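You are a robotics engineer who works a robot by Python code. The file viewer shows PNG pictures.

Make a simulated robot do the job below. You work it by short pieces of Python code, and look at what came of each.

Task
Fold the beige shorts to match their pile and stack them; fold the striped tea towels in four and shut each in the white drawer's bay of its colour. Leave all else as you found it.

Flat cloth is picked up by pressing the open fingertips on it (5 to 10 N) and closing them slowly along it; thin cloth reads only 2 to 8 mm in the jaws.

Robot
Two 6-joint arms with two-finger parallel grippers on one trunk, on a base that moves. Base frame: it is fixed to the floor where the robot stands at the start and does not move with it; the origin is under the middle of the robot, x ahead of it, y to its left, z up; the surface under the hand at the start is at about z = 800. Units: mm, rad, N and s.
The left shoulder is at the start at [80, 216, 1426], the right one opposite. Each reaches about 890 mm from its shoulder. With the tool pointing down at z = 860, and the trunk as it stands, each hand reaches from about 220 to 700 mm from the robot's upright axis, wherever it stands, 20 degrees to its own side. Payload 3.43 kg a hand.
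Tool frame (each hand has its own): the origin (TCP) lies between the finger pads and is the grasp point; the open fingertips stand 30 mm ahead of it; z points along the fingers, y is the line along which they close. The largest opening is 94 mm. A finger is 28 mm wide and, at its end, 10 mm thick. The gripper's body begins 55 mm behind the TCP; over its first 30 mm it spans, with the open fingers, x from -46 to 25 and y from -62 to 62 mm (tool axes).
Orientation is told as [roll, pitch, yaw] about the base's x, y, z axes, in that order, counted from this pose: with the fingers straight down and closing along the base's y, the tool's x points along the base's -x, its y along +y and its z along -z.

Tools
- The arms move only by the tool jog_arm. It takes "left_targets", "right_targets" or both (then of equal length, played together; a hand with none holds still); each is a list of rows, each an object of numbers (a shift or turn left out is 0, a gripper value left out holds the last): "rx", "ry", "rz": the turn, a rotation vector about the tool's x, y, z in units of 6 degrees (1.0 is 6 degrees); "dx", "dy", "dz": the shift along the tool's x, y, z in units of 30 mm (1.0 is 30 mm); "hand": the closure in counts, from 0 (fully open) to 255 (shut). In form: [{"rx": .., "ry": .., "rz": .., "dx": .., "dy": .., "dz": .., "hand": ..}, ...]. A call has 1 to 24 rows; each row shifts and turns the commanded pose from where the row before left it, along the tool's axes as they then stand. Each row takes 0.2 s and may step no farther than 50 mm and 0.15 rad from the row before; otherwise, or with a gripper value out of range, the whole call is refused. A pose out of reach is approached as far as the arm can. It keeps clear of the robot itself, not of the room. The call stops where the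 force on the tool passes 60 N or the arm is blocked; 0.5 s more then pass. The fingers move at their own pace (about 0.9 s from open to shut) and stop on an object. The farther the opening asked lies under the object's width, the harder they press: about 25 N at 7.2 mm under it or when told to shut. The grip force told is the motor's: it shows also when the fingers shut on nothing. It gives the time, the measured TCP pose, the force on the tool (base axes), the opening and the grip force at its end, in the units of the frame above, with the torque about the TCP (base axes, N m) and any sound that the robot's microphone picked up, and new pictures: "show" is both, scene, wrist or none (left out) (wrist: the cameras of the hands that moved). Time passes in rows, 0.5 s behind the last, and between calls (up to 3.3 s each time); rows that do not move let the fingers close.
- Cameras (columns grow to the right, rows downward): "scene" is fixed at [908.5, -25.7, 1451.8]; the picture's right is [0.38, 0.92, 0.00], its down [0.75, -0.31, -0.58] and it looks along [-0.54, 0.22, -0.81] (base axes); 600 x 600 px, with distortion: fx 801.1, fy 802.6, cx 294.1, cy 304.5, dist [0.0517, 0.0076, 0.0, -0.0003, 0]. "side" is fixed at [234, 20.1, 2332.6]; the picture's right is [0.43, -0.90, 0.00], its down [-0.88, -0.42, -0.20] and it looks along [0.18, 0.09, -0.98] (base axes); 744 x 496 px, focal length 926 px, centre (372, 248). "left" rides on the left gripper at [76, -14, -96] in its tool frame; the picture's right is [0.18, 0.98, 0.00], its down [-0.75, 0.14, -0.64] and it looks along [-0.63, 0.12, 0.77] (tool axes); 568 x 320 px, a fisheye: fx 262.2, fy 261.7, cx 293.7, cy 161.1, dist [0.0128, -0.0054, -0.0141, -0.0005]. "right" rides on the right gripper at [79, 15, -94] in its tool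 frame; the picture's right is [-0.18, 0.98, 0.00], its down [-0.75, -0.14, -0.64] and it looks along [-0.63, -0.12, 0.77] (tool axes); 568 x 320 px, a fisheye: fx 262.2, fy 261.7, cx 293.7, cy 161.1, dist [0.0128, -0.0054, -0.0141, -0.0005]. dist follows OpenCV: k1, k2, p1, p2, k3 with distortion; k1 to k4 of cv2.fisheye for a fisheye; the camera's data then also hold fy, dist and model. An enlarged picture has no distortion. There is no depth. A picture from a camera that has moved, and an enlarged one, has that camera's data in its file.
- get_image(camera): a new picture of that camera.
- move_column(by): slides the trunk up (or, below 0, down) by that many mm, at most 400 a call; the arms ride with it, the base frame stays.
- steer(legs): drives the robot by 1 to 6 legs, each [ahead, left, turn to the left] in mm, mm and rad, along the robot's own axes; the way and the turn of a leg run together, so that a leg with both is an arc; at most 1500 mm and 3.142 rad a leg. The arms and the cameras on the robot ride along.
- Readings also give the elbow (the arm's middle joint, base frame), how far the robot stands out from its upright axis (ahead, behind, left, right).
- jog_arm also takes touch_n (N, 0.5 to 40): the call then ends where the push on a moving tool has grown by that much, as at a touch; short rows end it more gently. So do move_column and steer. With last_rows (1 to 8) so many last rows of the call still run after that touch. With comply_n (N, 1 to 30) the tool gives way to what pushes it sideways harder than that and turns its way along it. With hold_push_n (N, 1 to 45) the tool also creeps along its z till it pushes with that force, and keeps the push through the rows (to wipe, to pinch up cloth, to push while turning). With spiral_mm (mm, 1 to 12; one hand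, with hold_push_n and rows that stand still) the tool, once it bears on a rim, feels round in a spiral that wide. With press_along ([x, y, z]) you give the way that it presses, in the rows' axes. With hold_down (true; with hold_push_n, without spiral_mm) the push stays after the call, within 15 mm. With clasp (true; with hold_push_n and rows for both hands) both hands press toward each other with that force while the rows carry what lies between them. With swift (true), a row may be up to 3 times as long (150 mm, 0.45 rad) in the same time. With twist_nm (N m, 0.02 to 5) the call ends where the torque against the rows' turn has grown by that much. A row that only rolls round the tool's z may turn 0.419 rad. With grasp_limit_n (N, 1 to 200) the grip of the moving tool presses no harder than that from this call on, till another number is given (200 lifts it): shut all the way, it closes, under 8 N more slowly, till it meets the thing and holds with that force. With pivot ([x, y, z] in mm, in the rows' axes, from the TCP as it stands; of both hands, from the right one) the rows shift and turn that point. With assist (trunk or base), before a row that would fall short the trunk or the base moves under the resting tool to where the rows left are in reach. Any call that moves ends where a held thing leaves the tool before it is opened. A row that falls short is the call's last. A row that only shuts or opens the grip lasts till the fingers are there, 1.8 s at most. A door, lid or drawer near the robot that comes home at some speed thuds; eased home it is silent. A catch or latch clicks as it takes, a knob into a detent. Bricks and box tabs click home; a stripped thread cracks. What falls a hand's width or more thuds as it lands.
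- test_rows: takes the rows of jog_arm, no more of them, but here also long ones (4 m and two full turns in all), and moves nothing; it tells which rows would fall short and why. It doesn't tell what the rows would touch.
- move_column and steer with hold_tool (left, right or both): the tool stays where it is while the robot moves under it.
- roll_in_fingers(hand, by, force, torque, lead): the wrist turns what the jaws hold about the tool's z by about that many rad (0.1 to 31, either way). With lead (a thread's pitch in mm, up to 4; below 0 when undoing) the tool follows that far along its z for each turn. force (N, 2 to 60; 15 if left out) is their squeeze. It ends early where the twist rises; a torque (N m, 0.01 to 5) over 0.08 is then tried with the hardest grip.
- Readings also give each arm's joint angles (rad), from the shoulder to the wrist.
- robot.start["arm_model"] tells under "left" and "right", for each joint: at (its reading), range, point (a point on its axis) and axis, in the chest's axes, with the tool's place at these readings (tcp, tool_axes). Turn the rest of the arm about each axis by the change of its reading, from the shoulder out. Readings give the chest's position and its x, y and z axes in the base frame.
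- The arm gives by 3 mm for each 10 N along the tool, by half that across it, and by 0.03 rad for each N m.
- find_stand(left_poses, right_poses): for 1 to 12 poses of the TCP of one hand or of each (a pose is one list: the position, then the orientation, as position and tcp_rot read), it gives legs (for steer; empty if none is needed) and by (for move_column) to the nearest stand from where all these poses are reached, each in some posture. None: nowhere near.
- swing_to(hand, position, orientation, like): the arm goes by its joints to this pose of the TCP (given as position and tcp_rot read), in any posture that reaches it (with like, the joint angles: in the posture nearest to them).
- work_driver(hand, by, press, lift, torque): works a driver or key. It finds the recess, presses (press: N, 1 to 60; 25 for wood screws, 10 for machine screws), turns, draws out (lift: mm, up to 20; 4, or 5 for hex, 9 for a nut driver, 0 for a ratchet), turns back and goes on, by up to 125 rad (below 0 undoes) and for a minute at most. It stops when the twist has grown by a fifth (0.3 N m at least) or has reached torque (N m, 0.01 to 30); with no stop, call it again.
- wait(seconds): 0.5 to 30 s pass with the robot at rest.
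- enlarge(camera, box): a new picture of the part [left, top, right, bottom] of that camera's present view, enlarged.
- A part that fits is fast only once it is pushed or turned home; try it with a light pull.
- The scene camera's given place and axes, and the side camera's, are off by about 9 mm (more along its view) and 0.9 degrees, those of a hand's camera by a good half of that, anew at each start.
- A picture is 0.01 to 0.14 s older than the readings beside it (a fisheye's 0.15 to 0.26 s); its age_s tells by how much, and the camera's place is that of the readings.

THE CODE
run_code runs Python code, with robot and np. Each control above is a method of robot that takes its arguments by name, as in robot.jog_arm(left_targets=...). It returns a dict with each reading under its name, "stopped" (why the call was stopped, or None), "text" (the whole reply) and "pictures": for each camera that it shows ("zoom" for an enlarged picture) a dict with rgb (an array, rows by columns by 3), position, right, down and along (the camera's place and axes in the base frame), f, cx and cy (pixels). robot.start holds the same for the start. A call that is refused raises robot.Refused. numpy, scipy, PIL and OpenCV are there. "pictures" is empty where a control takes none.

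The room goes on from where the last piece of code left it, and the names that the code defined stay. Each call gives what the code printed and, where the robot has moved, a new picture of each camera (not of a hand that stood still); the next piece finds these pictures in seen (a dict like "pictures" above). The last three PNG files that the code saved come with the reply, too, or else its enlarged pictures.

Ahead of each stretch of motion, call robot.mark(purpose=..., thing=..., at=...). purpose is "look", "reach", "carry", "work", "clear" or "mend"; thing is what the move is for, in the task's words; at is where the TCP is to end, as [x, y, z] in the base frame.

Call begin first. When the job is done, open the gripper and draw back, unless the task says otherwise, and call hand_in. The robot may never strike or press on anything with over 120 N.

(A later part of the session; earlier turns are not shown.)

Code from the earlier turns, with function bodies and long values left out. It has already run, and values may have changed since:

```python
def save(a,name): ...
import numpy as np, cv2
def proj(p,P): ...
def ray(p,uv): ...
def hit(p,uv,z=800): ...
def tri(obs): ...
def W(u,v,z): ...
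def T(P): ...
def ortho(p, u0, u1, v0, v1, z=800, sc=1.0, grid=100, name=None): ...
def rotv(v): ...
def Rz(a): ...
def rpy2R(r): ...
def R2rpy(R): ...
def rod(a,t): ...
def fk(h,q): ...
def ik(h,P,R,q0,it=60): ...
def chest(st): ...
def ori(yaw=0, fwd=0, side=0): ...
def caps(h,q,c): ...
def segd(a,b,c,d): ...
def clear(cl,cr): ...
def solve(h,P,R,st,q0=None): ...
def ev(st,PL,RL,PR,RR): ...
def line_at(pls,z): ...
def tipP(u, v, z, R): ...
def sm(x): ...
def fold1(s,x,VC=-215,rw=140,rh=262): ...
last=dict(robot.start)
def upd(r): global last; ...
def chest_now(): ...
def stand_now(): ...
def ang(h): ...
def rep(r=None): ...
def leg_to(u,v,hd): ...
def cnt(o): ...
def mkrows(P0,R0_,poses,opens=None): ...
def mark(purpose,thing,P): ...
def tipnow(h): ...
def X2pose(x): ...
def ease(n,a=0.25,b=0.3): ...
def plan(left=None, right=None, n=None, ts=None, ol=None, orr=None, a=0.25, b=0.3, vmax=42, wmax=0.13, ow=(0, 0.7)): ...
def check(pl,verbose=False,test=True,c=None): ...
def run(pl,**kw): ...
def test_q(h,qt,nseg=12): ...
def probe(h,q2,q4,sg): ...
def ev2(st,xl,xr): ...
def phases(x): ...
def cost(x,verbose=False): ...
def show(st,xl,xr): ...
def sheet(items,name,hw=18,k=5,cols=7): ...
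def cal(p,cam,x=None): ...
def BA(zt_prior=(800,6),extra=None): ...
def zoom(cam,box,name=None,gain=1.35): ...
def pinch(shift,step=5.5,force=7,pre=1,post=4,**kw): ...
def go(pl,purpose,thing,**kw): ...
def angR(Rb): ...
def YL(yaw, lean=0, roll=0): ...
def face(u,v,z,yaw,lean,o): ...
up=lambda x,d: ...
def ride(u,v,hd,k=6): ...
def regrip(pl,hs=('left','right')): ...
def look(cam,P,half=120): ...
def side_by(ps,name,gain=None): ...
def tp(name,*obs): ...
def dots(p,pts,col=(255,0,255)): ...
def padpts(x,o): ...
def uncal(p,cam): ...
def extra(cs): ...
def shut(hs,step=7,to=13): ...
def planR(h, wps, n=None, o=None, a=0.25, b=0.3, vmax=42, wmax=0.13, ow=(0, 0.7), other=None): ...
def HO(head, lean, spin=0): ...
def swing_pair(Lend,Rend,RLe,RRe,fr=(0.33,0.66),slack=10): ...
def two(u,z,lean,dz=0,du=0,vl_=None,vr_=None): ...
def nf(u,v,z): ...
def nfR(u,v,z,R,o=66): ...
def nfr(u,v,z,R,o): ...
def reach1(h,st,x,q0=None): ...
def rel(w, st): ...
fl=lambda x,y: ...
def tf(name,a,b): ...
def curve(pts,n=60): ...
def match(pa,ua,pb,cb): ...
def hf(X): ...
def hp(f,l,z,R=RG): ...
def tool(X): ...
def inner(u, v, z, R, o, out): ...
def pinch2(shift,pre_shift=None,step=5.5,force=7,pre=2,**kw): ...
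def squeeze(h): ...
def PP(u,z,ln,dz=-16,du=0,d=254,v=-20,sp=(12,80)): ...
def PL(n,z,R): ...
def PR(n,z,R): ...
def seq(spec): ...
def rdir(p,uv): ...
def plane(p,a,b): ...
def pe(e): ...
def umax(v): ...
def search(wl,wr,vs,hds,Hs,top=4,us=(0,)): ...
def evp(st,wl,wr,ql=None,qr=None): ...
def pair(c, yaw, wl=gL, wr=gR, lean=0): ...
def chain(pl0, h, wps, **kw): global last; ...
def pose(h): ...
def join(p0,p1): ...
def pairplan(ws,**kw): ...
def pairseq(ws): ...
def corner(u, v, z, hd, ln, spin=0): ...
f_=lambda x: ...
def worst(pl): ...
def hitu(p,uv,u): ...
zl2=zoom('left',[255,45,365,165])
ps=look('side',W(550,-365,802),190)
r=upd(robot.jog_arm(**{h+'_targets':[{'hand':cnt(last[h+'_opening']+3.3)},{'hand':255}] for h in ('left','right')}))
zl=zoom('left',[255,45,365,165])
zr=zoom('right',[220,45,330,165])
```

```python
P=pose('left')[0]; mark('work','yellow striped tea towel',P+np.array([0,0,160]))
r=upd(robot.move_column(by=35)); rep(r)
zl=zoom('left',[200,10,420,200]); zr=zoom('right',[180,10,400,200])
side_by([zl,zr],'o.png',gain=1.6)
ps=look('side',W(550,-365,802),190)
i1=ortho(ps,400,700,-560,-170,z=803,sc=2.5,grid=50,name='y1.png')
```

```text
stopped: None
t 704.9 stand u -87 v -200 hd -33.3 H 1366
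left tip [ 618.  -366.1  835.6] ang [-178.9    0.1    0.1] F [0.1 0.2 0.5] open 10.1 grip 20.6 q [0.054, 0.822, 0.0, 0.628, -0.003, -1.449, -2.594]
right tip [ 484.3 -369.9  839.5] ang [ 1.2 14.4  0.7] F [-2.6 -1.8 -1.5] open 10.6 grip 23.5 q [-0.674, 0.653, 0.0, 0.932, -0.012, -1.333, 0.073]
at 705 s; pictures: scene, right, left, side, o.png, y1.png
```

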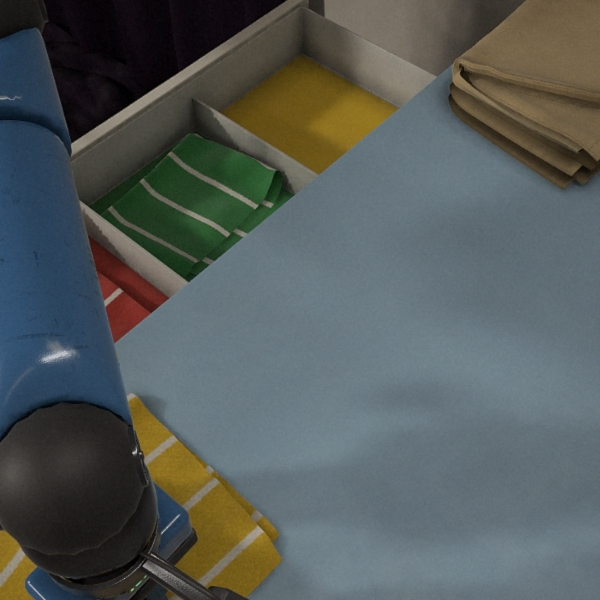

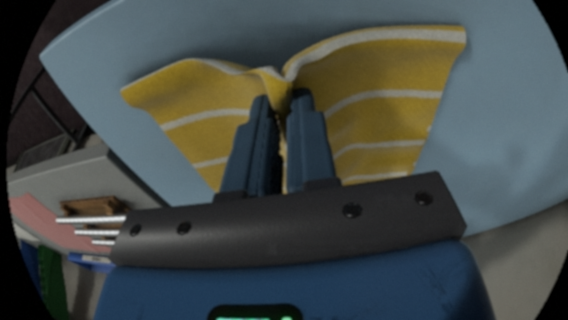

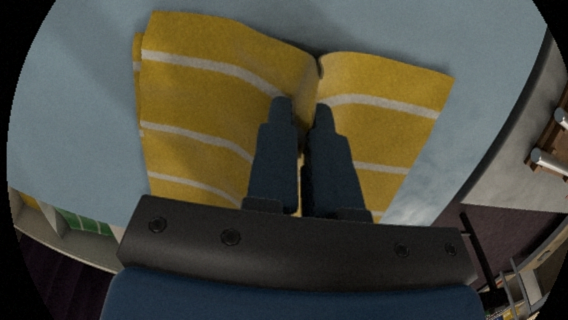

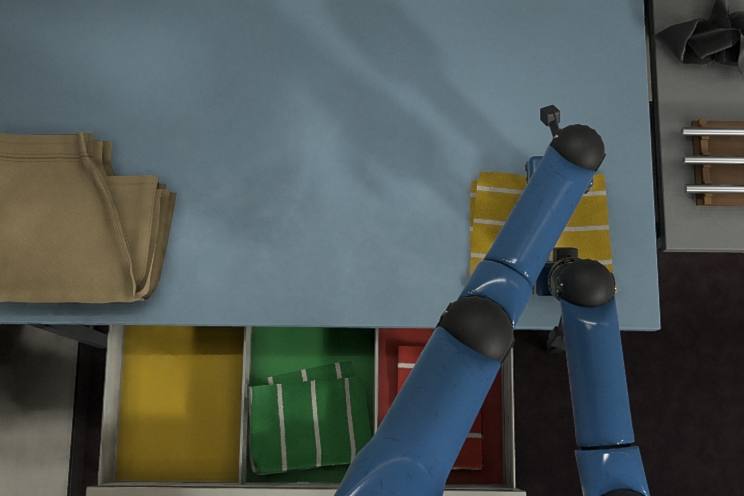

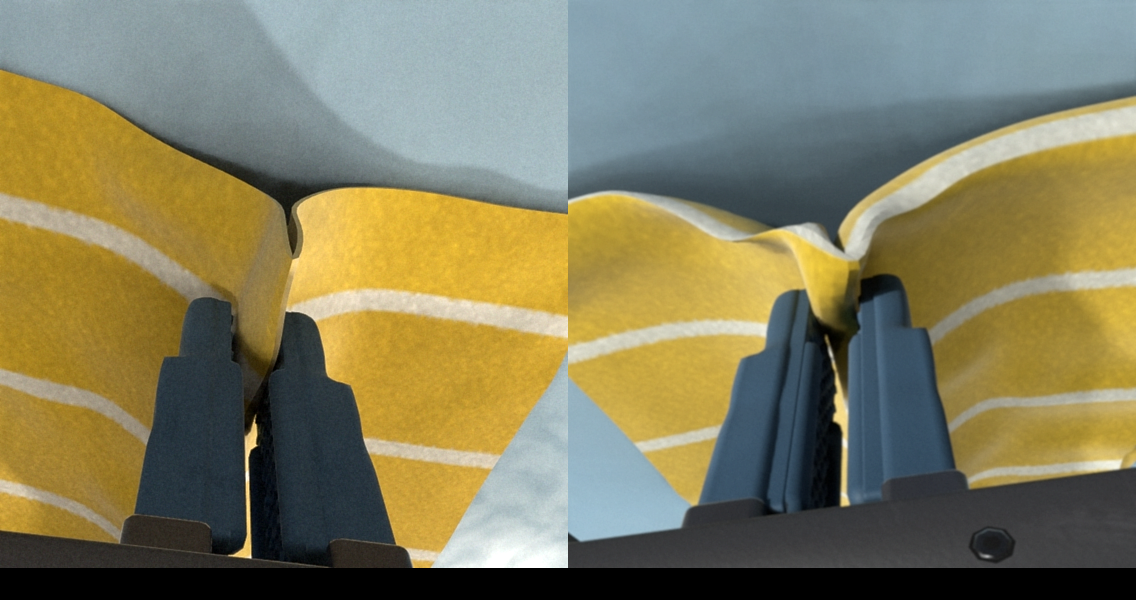

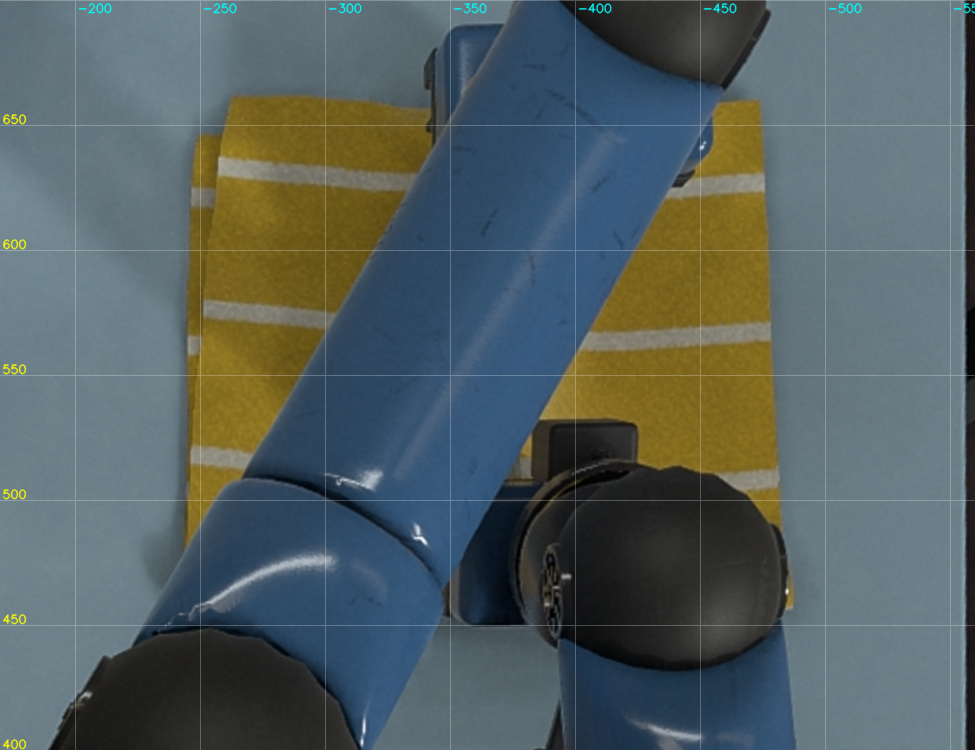

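```python
r=upd(robot.move_column(by=45)); rep(r)
zl=zoom('left',[180,0,420,200]); zr=zoom('right',[180,0,400,200])
side_by([zl,zr],'o.png',gain=1.8)
zoom('scene',[60,350,310,600],'y1.png',gain=1.3);
```

```text
stopped: None
t 706.1 stand u -87 v -200 hd -33.3 H 1411
left tip [ 617.9 -365.5  881. ] ang [-178.9    0.1    0.1] F [ 0.1  1.9 -0.2] open 10.1 grip 20.8 q [0.054, 0.82, 0.0, 0.63, -0.003, -1.449, -2.594]
right tip [ 484.3 -369.7  884.6] ang [ 1.3 14.4  0.6] F [-2.   1.5  1. ] open 10.6 grip 23.0 q [-0.674, 0.653, 0.0, 0.929, -0.012, -1.33, 0.073]
at 706 s; pictures: scene, right, left, side, o.png, y1.png
```

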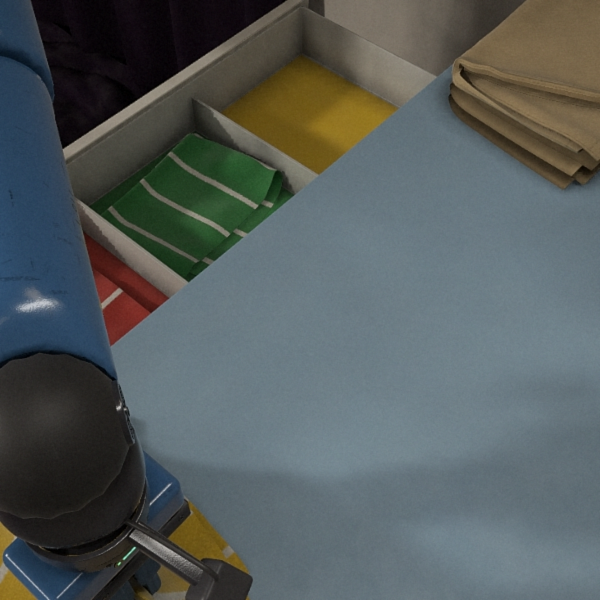

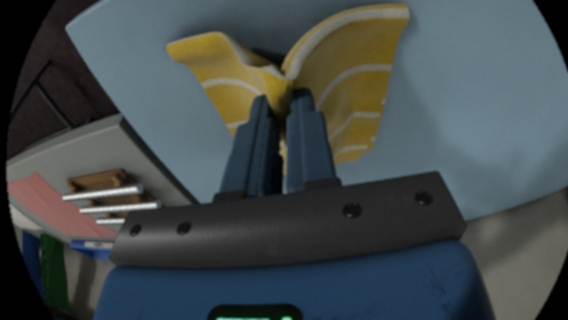

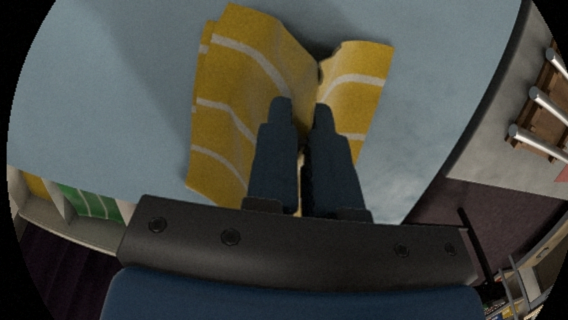

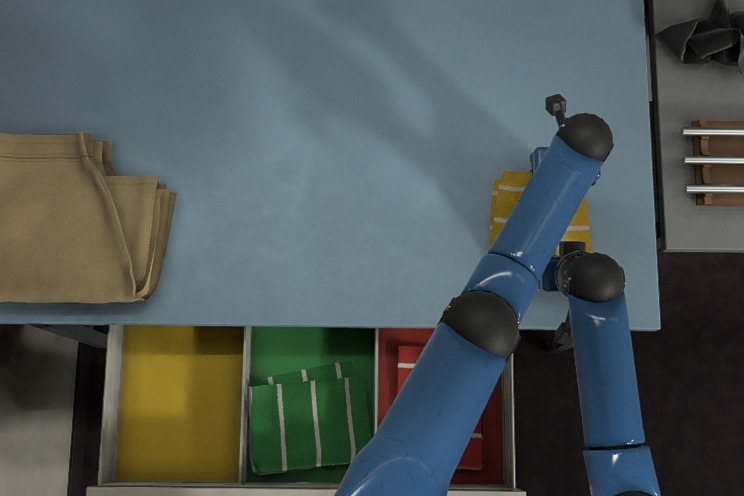

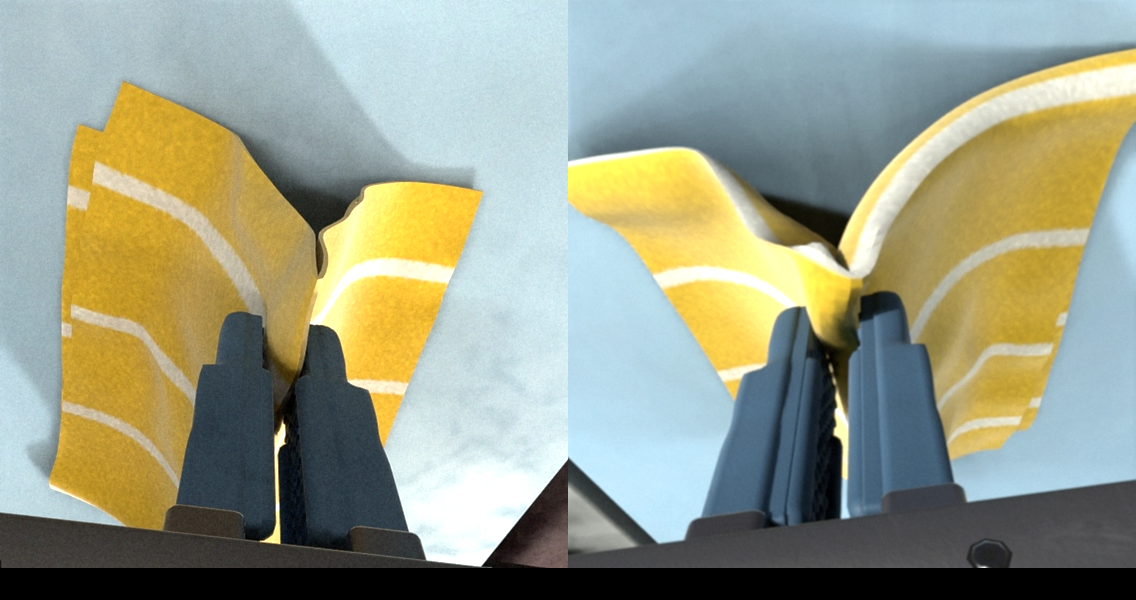

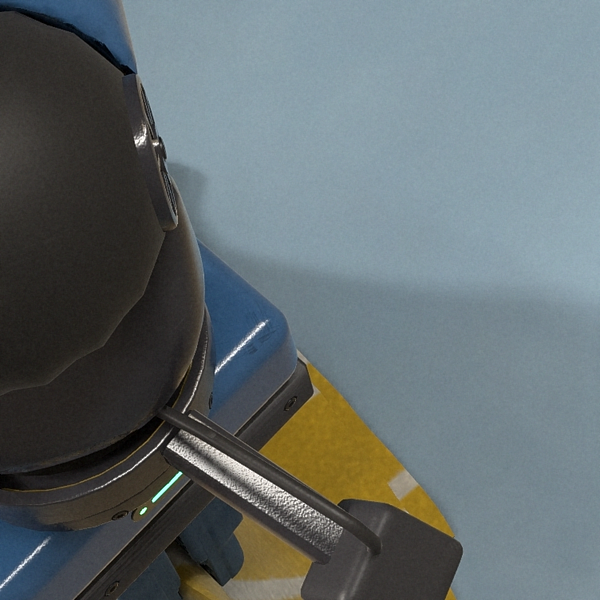

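```python
r=upd(robot.move_column(by=80)); rep(r)
zl=zoom('left',[180,0,420,200]); zr=zoom('right',[180,0,400,200])
side_by([zl,zr],'o.png',gain=1.6)
```

```text
stopped: None
t 708.0 stand u -88 v -200 hd -33.3 H 1491
left tip [ 617.4 -365.7  961.3] ang [-178.9    0.2    0.1] F [ 0.5  2.5 -0.1] open 10.1 grip 21.0 q [0.054, 0.819, 0.0, 0.635, -0.003, -1.452, -2.594]
right tip [ 484.  -370.5  965.3] ang [ 1.2 14.5  0.6] F [-0.5  0.9 -1. ] open 10.6 grip 23.1 q [-0.672, 0.653, 0.0, 0.934, -0.012, -1.333, 0.072]
at 708 s; pictures: scene, right, left, side, o.png
```

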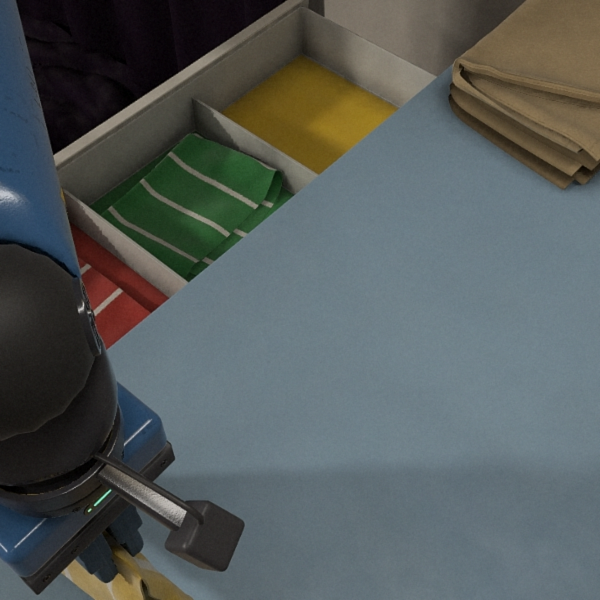

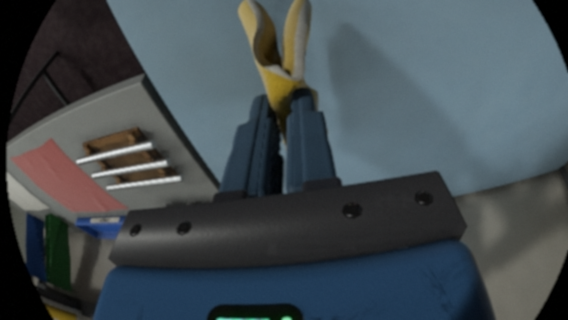

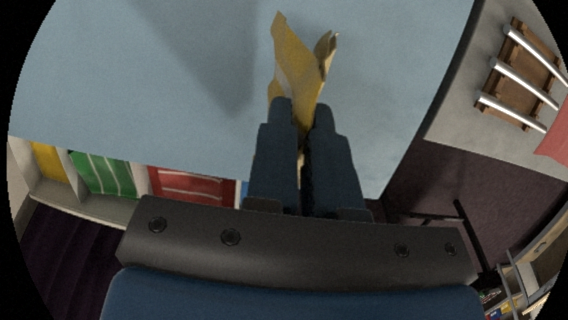

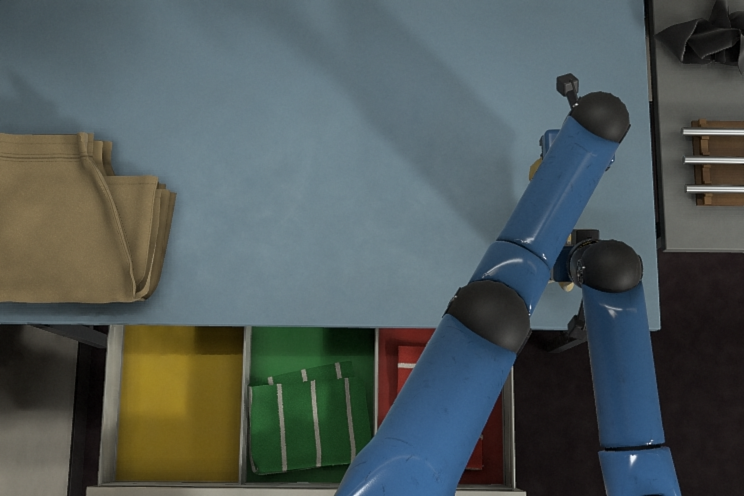

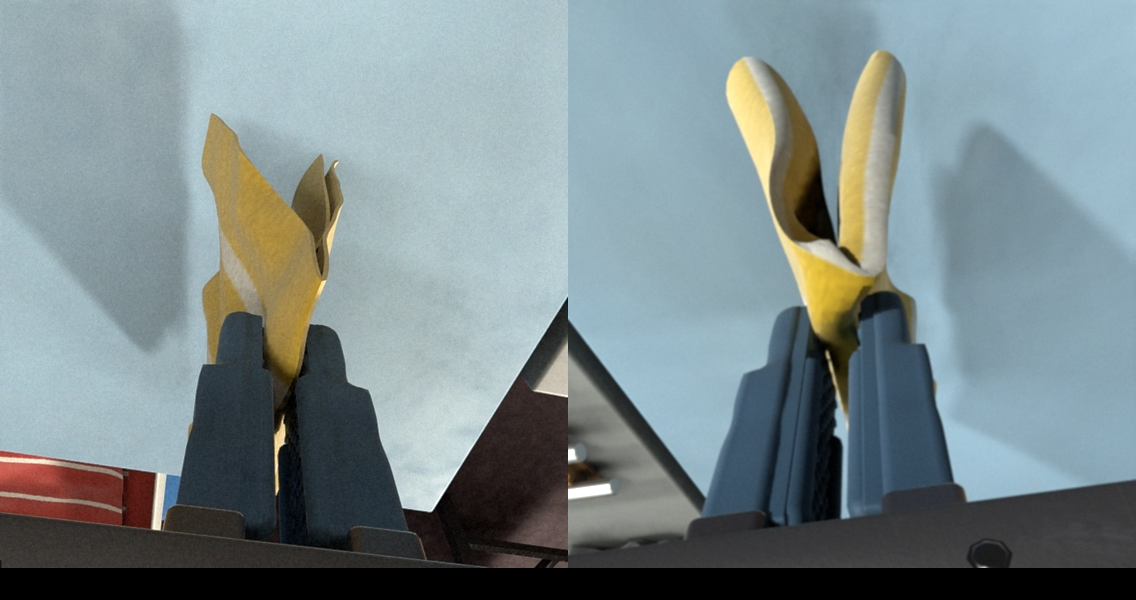

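```python
GL=(*tipnow('left')[:3],pose('left')[1]); GR=(*tipnow('right')[:3],pose('right')[1])
YW=90-np.degrees(np.arctan2(GL[1]-GR[1],GL[0]-GR[0])); print(YW)
H0=stand_now()[3]
ST2=(-142,100,10,H0)
for p in [(335,246,955,0),(335,246,885,0),(364,246,838,10),(321,246,793,10),(224,246,702,10),(194,246,701,0)]:
    pe(evp(ST2,*pair(p[:3],YW,GL,GR,p[3])))
fl,fr=pair((335,246,958),YW,GL,GR,0)
a=rel(fl,ST2); b=rel(fr,ST2); c=(np.array(a[:3])+np.array(b[:3]))/2; print(c)
yw=YW-(10-np.degrees(stand_now()[2])); print(yw)
c0=(np.array(GL[:3])+np.array(GR[:3]))/2
pl=pairplan([(*(c0+(c-c0)*f),yw*f,0) for f in (0.25,0.5,0.75,1)],n=14,a=0.35,b=0.4)
check(pl)
```

```text
87.94091144445926
{'err': 0.02, 'marg': 0.19, 'elb': 1.58, 'clear': 64.29, 'low': 1083.42, 'inw': 0.37} [-0.21, 0.23, 0.0, 1.58, -0.0, -1.82, -1.56] [-0.37, 0.19, 0.0, 1.63, 0.22, -1.68, -0.97]
{'err': 0.04, 'marg': 0.41, 'elb': 1.37, 'clear': 64.31, 'low': 1059.92, 'inw': 0.37} [-0.21, 0.23, 0.0, 1.37, -0.0, -1.6, -1.55] [-0.37, 0.19, 0.0, 1.41, 0.22, -1.47, -1.02]
{'err': 0.01, 'marg': 0.74, 'elb': 1.22, 'clear': 64.29, 'low': 1024.04, 'inw': 0.38} [-0.21, 0.22, 0.0, 1.22, -0.01, -1.27, -1.55] [-0.38, 0.18, 0.0, 1.26, 0.13, -1.16, -1.05]
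{'err': 0.03, 'marg': 0.86, 'elb': 1.19, 'clear': 64.3, 'low': 979.06, 'inw': 0.44} [-0.21, 0.13, 0.0, 1.19, -0.01, -1.15, -1.55] [-0.44, 0.12, 0.0, 1.2, 0.12, -1.03, -1.01]
{'err': 0.0, 'marg': 0.91, 'elb': 0.94, 'clear': 64.29, 'low': 888.04, 'inw': 0.63} [-0.22, -0.01, 0.0, 1.03, -0.02, -0.85, -1.53] [-0.63, 0.05, 0.0, 0.94, 0.08, -0.7, -0.83]
{'err': 0.03, 'marg': 0.9, 'elb': 0.93, 'clear': 64.29, 'low': 890.49, 'inw': 0.61} [-0.22, 0.02, 0.0, 1.01, -0.0, -1.03, -1.54] [-0.61, 0.07, 0.0, 0.93, 0.24, -0.84, -0.92]
[ 358.9 -421.   957.8]
44.620489458971285
rows 14 step 21 turn 0.08 clear 22
  left {'err': 0.02, 'marg': 0.18, 'elbow': 0.66, 'wrist': 1.46, 'wallv': 616.62, 'wallu': 285.66, 'lowarm': 1023.77, 'dq': 0.11} [-0.21, 0.23, 0.0, 1.59, -0.0, -1.83, -1.56]
  right {'err': 0.04, 'marg': 0.32, 'elbow': 0.95, 'wrist': 1.34, 'wallv': 903.27, 'wallu': 499.73, 'lowarm': 1026.22, 'dq': 0.1} [-0.37, 0.19, 0.0, 1.64, 0.22, -1.69, -0.97]
  test: every row is in reach
at 711 s; pictures: scene, side
```

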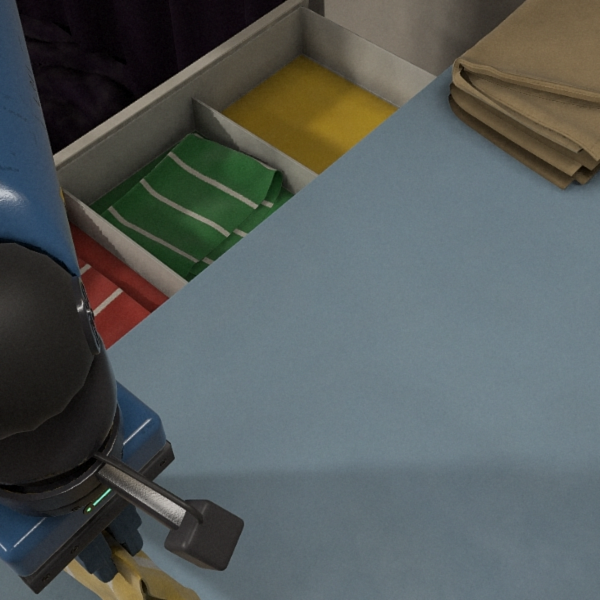

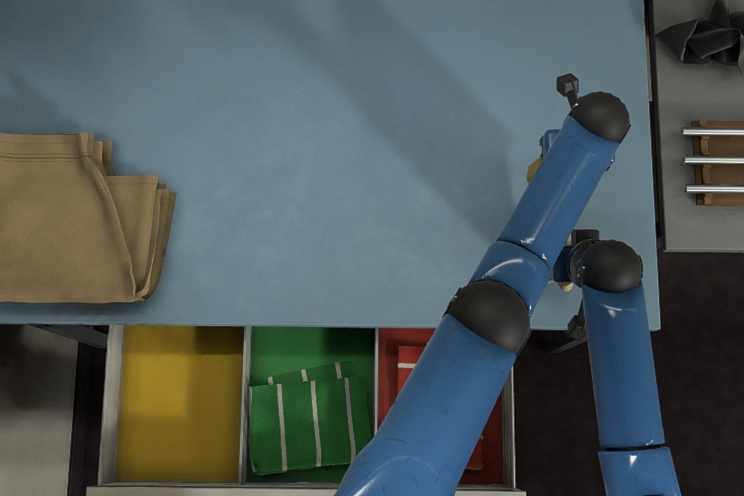

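```python
def legs_via(pts):
    s=list(stand_now()[:3]); L=[]
    for u,v,hd in pts:
        d=Rz(s[2])[:2,:2].T@np.array([u-s[0],v-s[1]]); th=np.radians(hd)-s[2]
        Vf=lambda t: np.array([[np.sin(t),-(1-np.cos(t))],[1-np.cos(t),np.sin(t)]])/t if abs(t)>1e-3 else np.eye(2)
        d=np.linalg.solve(Vf(th),d); L.append([float(d[0]),float(d[1]),float(th)])
        for f in (0.2,0.4,0.6,0.8,1):
            p=np.array(s[:2])+Rz(s[2])[:2,:2]@Vf(th*f)@d*f; print(p.round(0),round(np.degrees(s[2]+th*f)),'spare',round(umax(p[1])-p[0]))
        s=[u,v,np.radians(hd)]
    return L
mark('carry','yellow striped tea towel',W(*fl[:3])-30*fl[3][:,2])
r=run(pl); rep(r)
L=legs_via([(-155,-80,-22),ST2[:3]]); print(L)
```

```text
stopped: None
t 714.1 stand u -88 v -200 hd -33.3 H 1491
left tip [ 404.9 -373.3  956. ] ang [-134.2   -0.     0.2] F [1.6 1.9 1.5] open 10.1 grip 20.7 q [-0.208, 0.236, 0.0, 1.59, -0.003, -1.827, -1.553]
right tip [ 313.4 -469.4  960.3] ang [46.7  9.8 10.5] F [-0.6 -0.8 -1.3] open 10.3 grip 23.1 q [-0.374, 0.194, 0.0, 1.637, 0.213, -1.695, -0.965]
[-100. -175.] -31 spare 1
[-112. -151.] -29 spare 0
[-125. -126.] -27 spare 4
[-140. -103.] -24 spare 12
[-155.  -80.] -22 spare 25
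[-144.  -45.] -16 spare 13
[-138.   -9.] -9 spare 7
[-135.   27.] -3 spare 4
[-136.   64.] 4 spare 5
[-142.  100.] 10 spare 11
[[-115.24763371901872, 75.44135402356542, 0.19757863721818847], [-5.963545354300201, 182.73862347814213, 0.5585053606381855]]
at 714 s; pictures: scene, right, left, side
```

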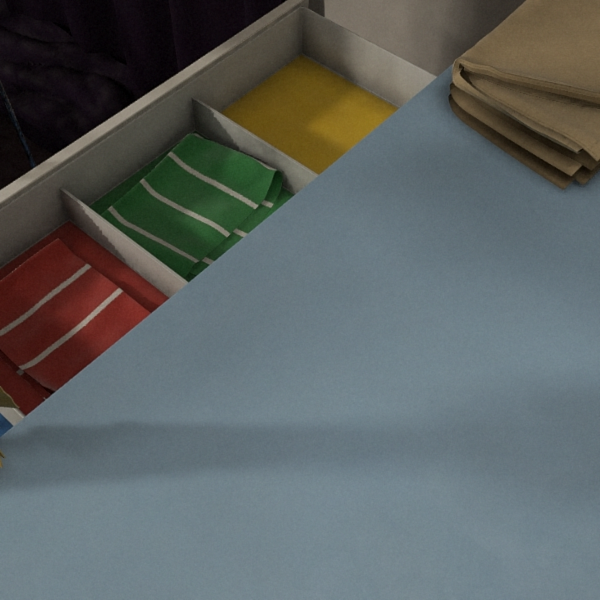

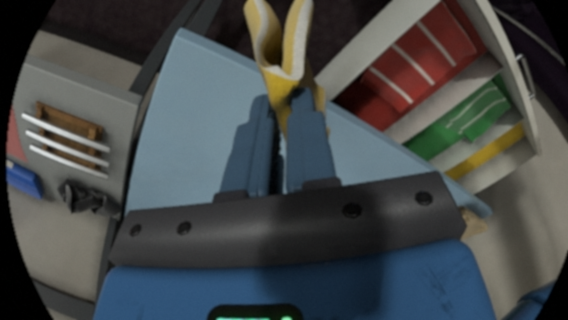

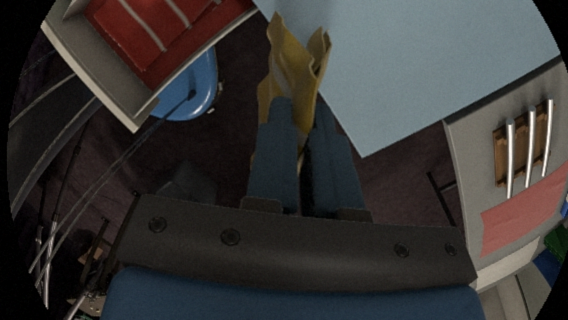

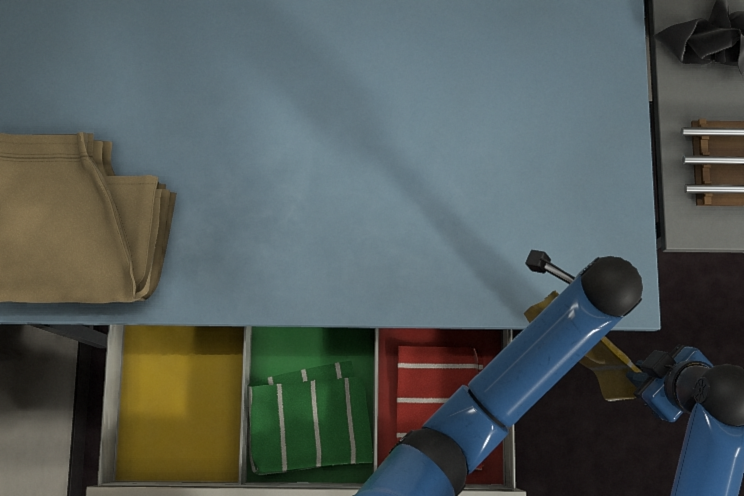

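```python
print({k:v for k,v in last.items() if 'stand' in k or 'out' in k or 'ahead' in k})
print(last['text'][-900:])
pL=cal(robot.get_image(camera='left')['pictures']['left'],'left'); pR=cal(robot.get_image(camera='right')['pictures']['right'],'right')
save(np.clip(np.vstack([cv2.resize(p['rgb'],None,fx=2,fy=2,interpolation=cv2.INTER_CUBIC).astype(float)/255 for p in (pL,pR)])**0.6*255*1.2,0,255),'o.png')
```

```text
{'stands out': [560.0, 400.0, 340.0, 330.0], "left joints allow a turn about the tool's z of": [1.396, -4.538], "right joints allow a turn about the tool's z of": [3.84, -1.92]}
9]
left_contact_force: [0.6, 2.4, 1.5]
left_moment: [-0.25, 0.04, -0.04]
left_opening: 10.1
left_grip_force: 20.7
left_joint angles: [-0.208, 0.236, 0.0, 1.59, -0.003, -1.827, -1.553]
left_elbow: [228.0, -59.0, 1147.0]
right_position: [479.3, -301.3, 989.4]
right_tcp_rot: [0.003, -0.25, 1.232]
right_contact_force: [-0.2, -1.0, -1.3]
right_moment: [0.32, 0.05, 0.22]
right_opening: 10.3
right_grip_force: 23.1
right_joint angles: [-0.374, 0.194, 0.0, 1.637, 0.213, -1.695, -0.965]
right_elbow: [155.0, -420.0, 1142.0]
left joints allow a turn about the tool's z of: [1.396, -4.538]
right joints allow a turn about the tool's z of: [3.84, -1.92]
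trunk travel left (down, up): [-822.0, 18.0]
robot x, y, heading: [5.8, -220.9, -0.148]
stands out: [560.0, 400.0, 340.0, 330.0]
chest position: [4.2, -218.6, 1490.8]
chest axes: [[0.9891, -0.1473, -0.0003], [0.1473, 0.9891, -0.0001], [0.0003, 0.0, 1.0]]
at 714 s; pictures: o.png
```

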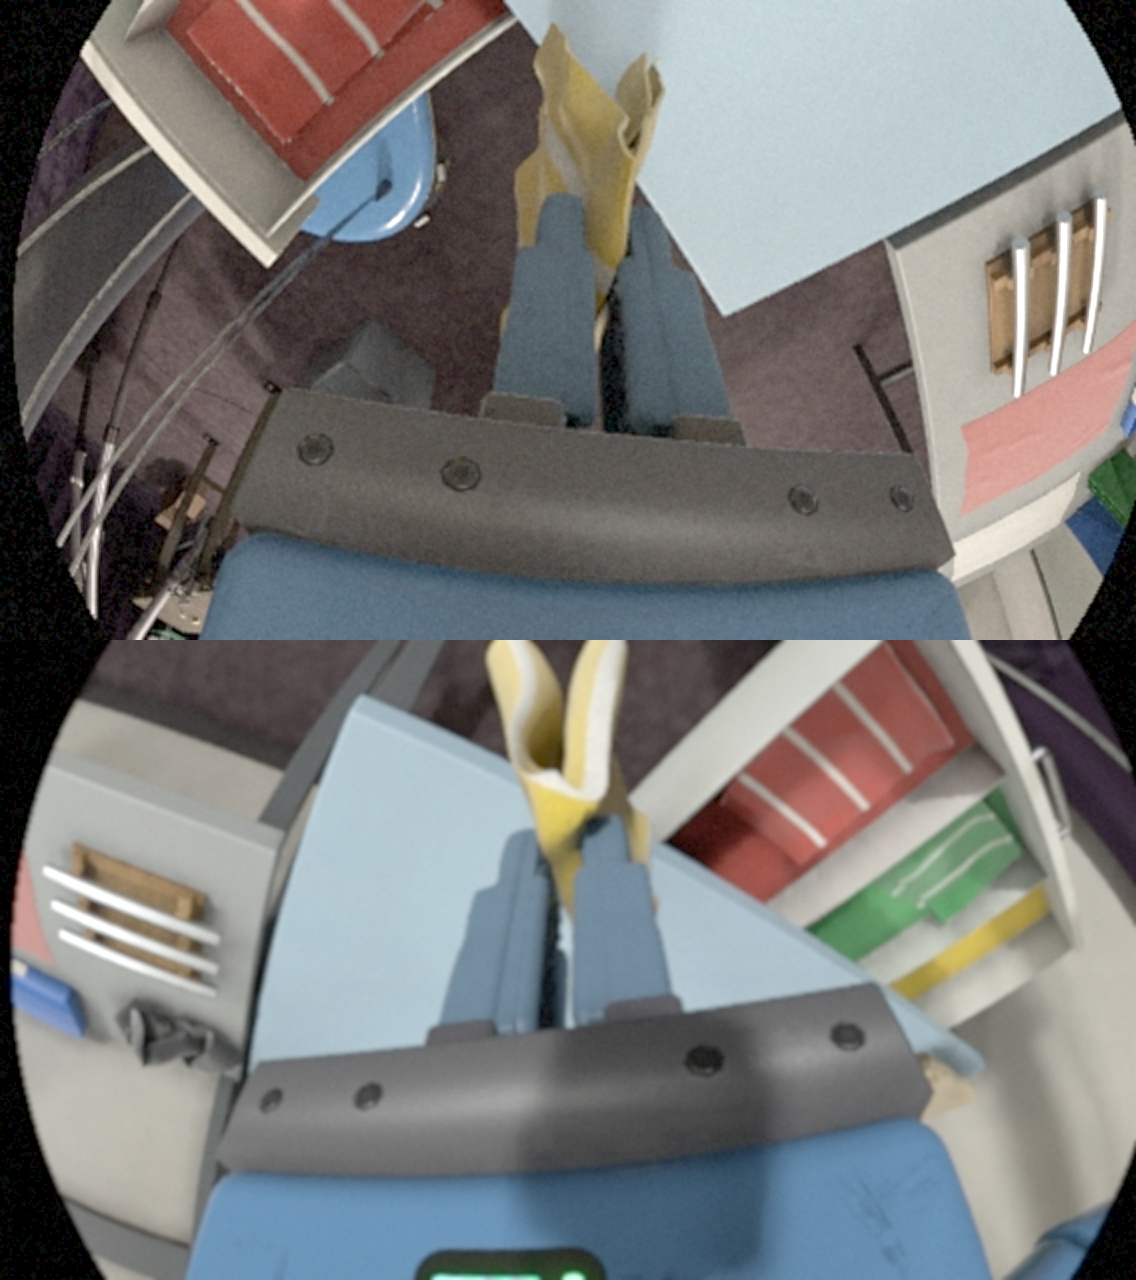

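```python
for uv in [(180,240),(152,300),(92,355),(272,386),(212,440),(372,320),(150,595)]:
    print(uv,T(hit(pL,(uv[0]/2,uv[1]/2),z=0)).round(0))
zoom('left',[0,80,180,320],'o.png',gain=3.0);
```

```text
(180, 240) [-879. -130.    0.]
(152, 300) [-1229.  -158.     0.]
(92, 355) [-1940.   -25.     0.]
(272, 386) [-1130.  -688.     0.]
(212, 440) [-1780.  -707.     0.]
(372, 320) [-560. -710.    0.]
(150, 595) [-7244. -1738.     0.]
at 714 s; pictures: o.png
```

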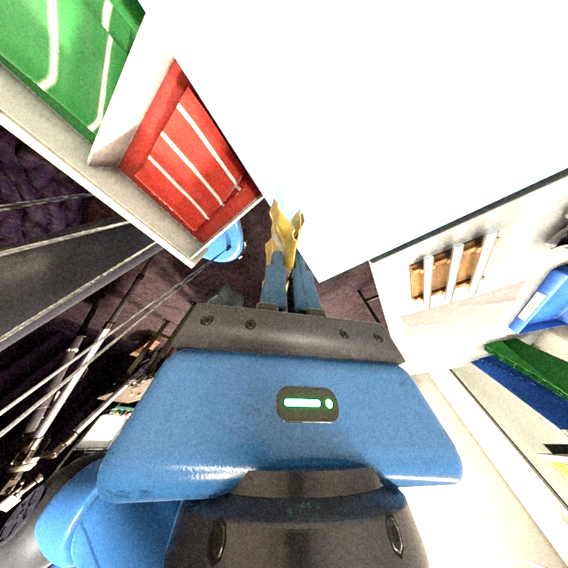

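```python
L=legs_via([(-162,-85,-18),(-146,100,10)])
r=upd(robot.steer(legs=L)); rep(r)
```

```text
[-100. -176.] -30 spare 2
[-114. -152.] -27 spare 3
[-129. -129.] -24 spare 8
[-145. -106.] -21 spare 18
[-162.  -85.] -18 spare 32
[-152.  -49.] -12 spare 21
[-145.  -12.] -7 spare 14
[-141.   25.] -1 spare 10
[-142.   63.] 4 spare 11
[-146.  100.] 10 spare 15
stopped: stopped in leg 2: the robot was blocked (the scanner: something stands in the base's way); the commanded pose is now the measured one
t 721.3 stand u -144 v 82 hd 7.5 H 1491
left tip [342.7 272.9 956.4] ang [-93.4  -0.2   0.1] F [-0.9  1.9  1.4] open 6.0 grip 25.1 q [-0.208, 0.237, 0.0, 1.59, -0.002, -1.829, -1.553]
right tip [335.7 140.7 960.3] ang [86.6  0.6 14.3] F [-1.  -1.3  0.3] open 10.1 grip 22.1 q [-0.375, 0.194, 0.0, 1.637, 0.213, -1.695, -0.965]
at 721 s; pictures: scene, right, left, side
```

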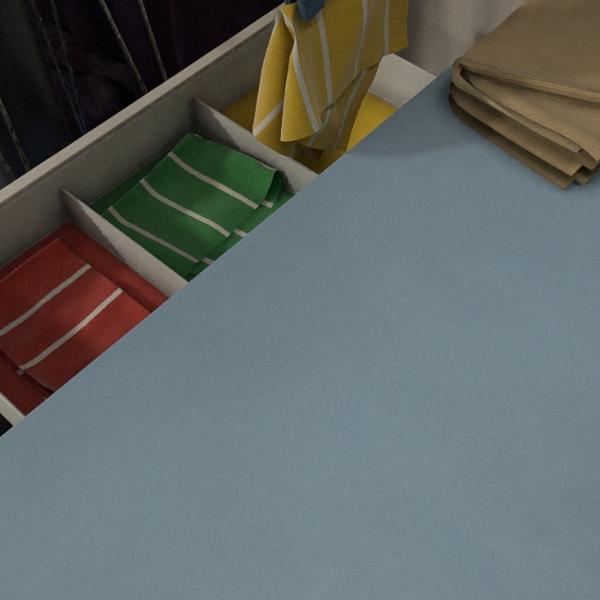

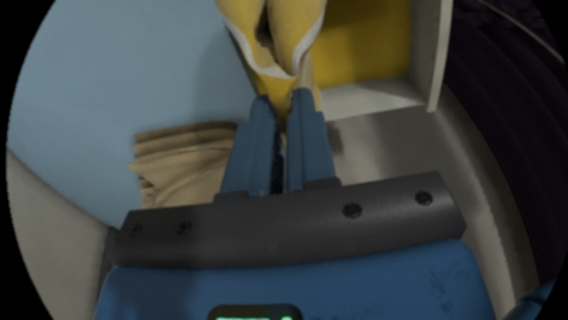

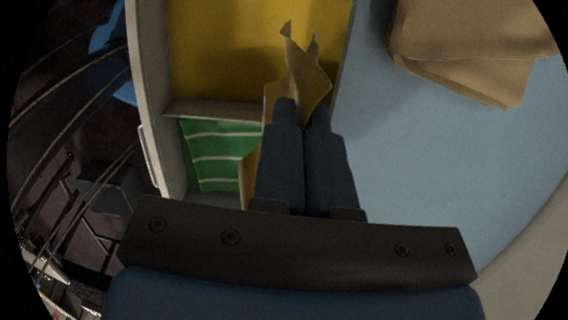

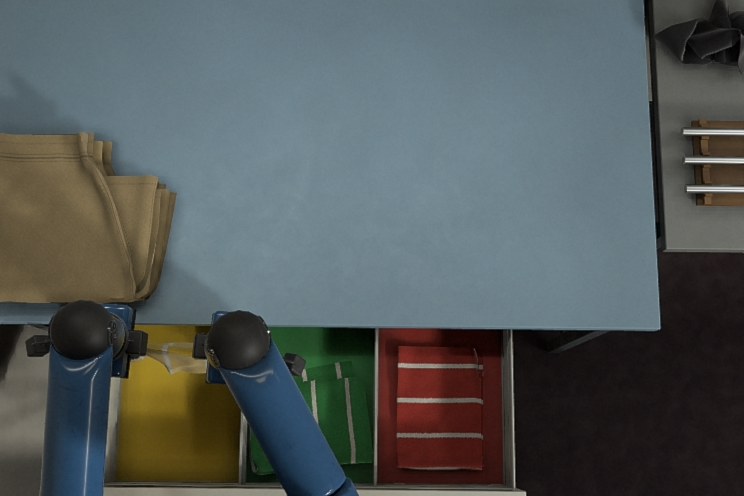

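```python
print(r['text'][:600])
z1=zoom('scene',[220,0,440,200]); z2=zoom('left',[200,0,380,220]); z3=zoom('right',[180,0,380,160])
side_by([z1,z2],'o.png',gain=2.0); side_by([z3,zoom('side',[100,290,260,420])],'o2.png',gain=2.0)
```

```text
time_s: 721.3
left_position: [196.4, 391.6, 986.4]
left_tcp_rot: [-0.004, 0.002, -1.196]
left_contact_force: [-1.6, 1.3, 1.4]
left_moment: [-0.17, -0.15, -0.11]
left_opening: 6.0
left_grip_force: 25.1
left_joint angles: [-0.208, 0.237, 0.0, 1.59, -0.002, -1.829, -1.553]
left_elbow: [-100.0, 281.0, 1147.0]
right_position: [248.3, 261.9, 989.4]
right_tcp_rot: [0.004, -0.25, 1.944]
right_contact_force: [-0.4, -1.6, 0.3]
right_moment: [0.13, -0.04, -0.02]
right_opening: 10.1
right_grip_force: 22.1
right_joint angles: [-0.375, 0.194, 0.0, 1.637, 0.213, -1.695, -0.965]
right_elbow: [80.0, -40.0, 114
at 726 s; pictures: o.png, o2.png
```

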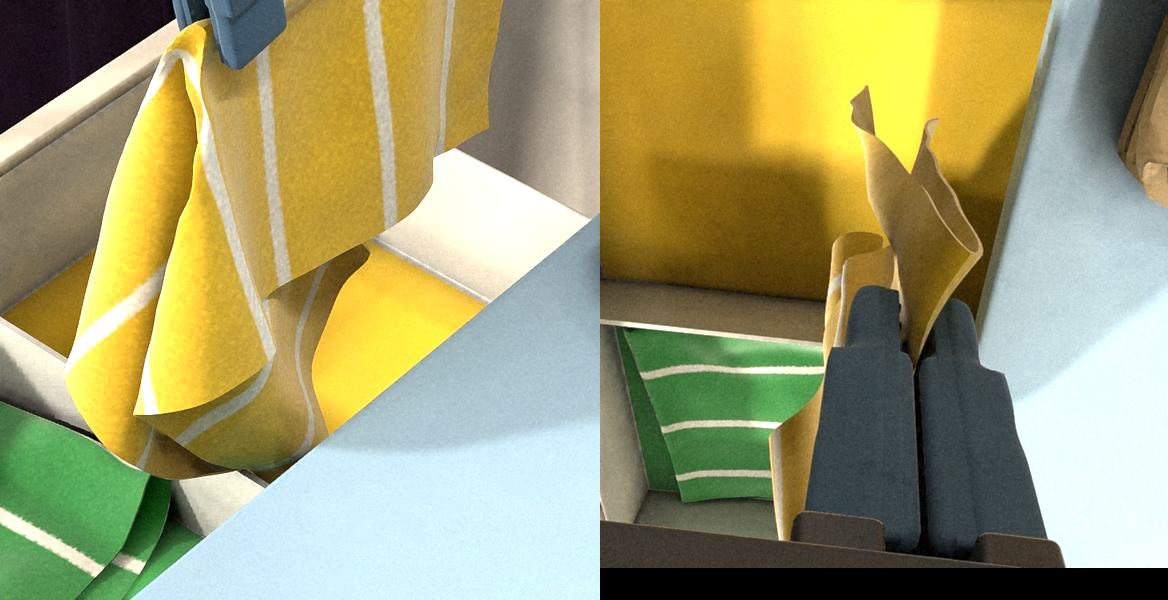

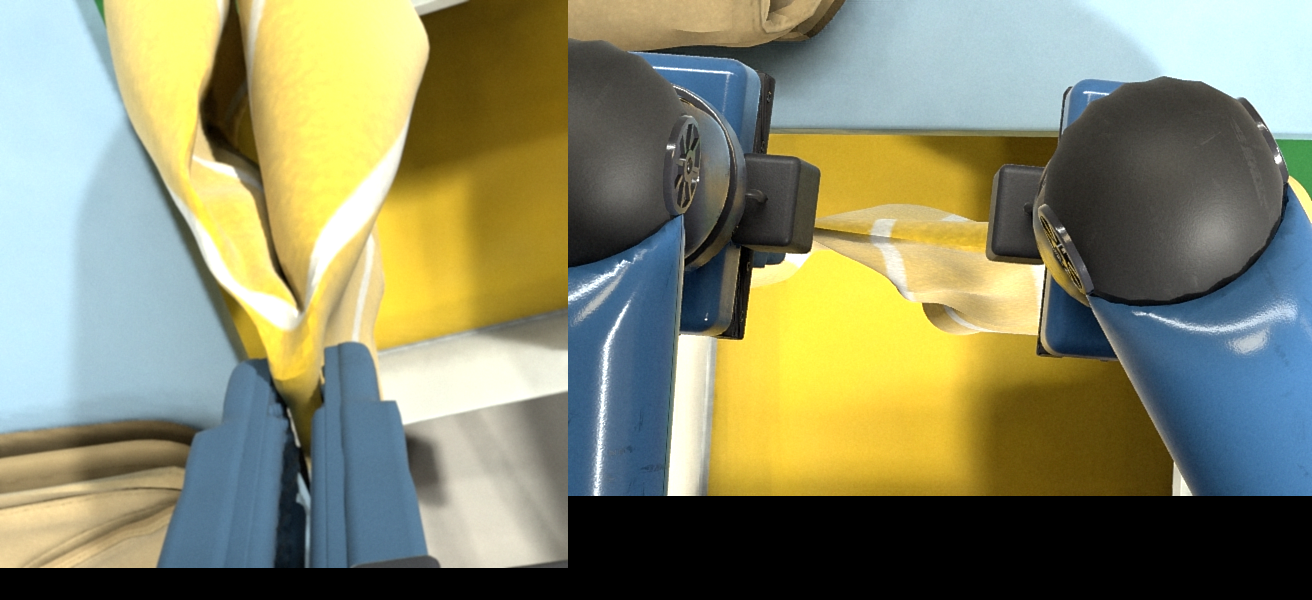

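```python
pS=cal(robot.get_image(camera='scene')['pictures']['scene'],'scene')
for nm,uv in (('E1',(270,350)),('in1',(145,410)),('E2',(70,370)),('low',(250,475)),('in',(365,245))):
    D=ray(z1,uv); o=T(z1['position']); d=T(z1['position']+D*1000)-o
    print(nm,[ (o+d*(uu-o[0])/d[0]).round(0).tolist() for uu in (310,340,370)])
def path_ok(st,pairs):
    es=[evp(st,a,b) for a,b in pairs]
    return {k:round(float((max if k in('err','inw') else min)(x[k] for x in es)),2) for k in ('err','marg','elb','clear','low','inw')}
out=[]
for v0 in (-100,-150,-200,-250):   # left end of the lay
  for lf in (0,15):
    prs=[((668,v0+dv,z,HO(0,lf,-180)),(420,v0+dv,z,HO(0,0,0))) for dv,z in ((0,1000),(-205,1000),(0,806),(-205,806))]
    for vb in (-200,-260,-140):
      for hd in (-30,-20,-10):
        for H in (1250,1350):
            st=(umax(vb)-3,vb,hd,H); e=path_ok(st,prs)
            if e['err']<1: out.append((v0,lf,np.round(st),e))
for o in out: print(*o)
```

```text
E1 [[310.0, 198.0, 744.0], [340.0, 161.0, 786.0], [370.0, 125.0, 829.0]]
in1 [[310.0, 111.0, 767.0], [340.0, 80.0, 808.0], [370.0, 48.0, 849.0]]
E2 [[310.0, 66.0, 822.0], [340.0, 38.0, 860.0], [370.0, 9.0, 898.0]]
low [[310.0, 185.0, 670.0], [340.0, 149.0, 717.0], [370.0, 113.0, 764.0]]
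in [[310.0, 268.0, 763.0], [340.0, 227.0, 804.0], [370.0, 186.0, 845.0]]
-100 0 [ -88 -200  -30 1250] {'err': 0.01, 'marg': -0.31, 'elb': 0.62, 'clear': -71.98, 'low': 928.53, 'inw': 1.06}
-100 0 [ -88 -260  -20 1250] {'err': 0.04, 'marg': -0.37, 'elb': 0.46, 'clear': -85.71, 'low': 914.51, 'inw': 1.0}
-100 15 [ -88 -200  -30 1250] {'err': 0.0, 'marg': -0.31, 'elb': 0.62, 'clear': -69.47, 'low': 901.22, 'inw': 1.06}
-100 15 [ -88 -200  -20 1250] {'err': 0.02, 'marg': -0.41, 'elb': 0.84, 'clear': -59.11, 'low': 903.33, 'inw': 0.93}
-100 15 [ -88 -260  -20 1250] {'err': 0.02, 'marg': -0.37, 'elb': 0.58, 'clear': -78.73, 'low': 914.51, 'inw': 1.0}
-100 15 [ -88 -260  -10 1250] {'err': 0.02, 'marg': -0.46, 'elb': 0.69, 'clear': -71.56, 'low': 891.35, 'inw': 0.87}
-100 15 [-119. -140.  -30. 1250.] {'err': 0.04, 'marg': -0.25, 'elb': 0.62, 'clear': -56.42, 'low': 925.08, 'inw': 0.96}
-150 0 [ -88 -260  -30 1250] {'err': 0.02, 'marg': -0.3, 'elb': 0.54, 'clear': -76.22, 'low': 929.7, 'inw': 1.08}
-150 15 [ -88 -200  -30 1250] {'err': 0.03, 'marg': -0.33, 'elb': 0.88, 'clear': -52.98, 'low': 905.42, 'inw': 0.99}
-150 15 [ -88 -200  -20 1250] {'err': 0.04, 'marg': -0.43, 'elb': 0.55, 'clear': -56.21, 'low': 897.67, 'inw': 0.85}
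-150 15 [ -88 -260  -30 1250] {'err': 0.02, 'marg': -0.3, 'elb': 0.54, 'clear': -72.31, 'low': 900.73, 'inw': 1.08}
-150 15 [ -88 -260  -20 1250] {'err': 0.03, 'marg': -0.4, 'elb': 0.88, 'clear': -62.06, 'low': 904.84, 'inw': 0.94}
-200 0 [ -88 -260  -30 1250] {'err': 0.05, 'marg': -0.33, 'elb': 0.39, 'clear': -57.38, 'low': 923.93, 'inw': 1.01}
-200 15 [ -88 -200  -30 1250] {'err': 0.05, 'marg': -0.35, 'elb': 0.71, 'clear': -41.96, 'low': 912.86, 'inw': 0.92}
-200 15 [ -88 -260  -30 1250] {'err': 0.05, 'marg': -0.33, 'elb': 0.84, 'clear': -56.43, 'low': 904.33, 'inw': 1.01}
-200 15 [ -88 -260  -20 1250] {'err': 0.01, 'marg': -0.43, 'elb': 0.63, 'clear': -55.37, 'low': 898.56, 'inw': 0.87}
-250 15 [ -88 -260  -30 1250] {'err': 0.04, 'marg': -0.34, 'elb': 0.77, 'clear': -41.43, 'low': 911.09, 'inw': 0.93}
at 729 s; pictures: none, as the robot has not moved
```

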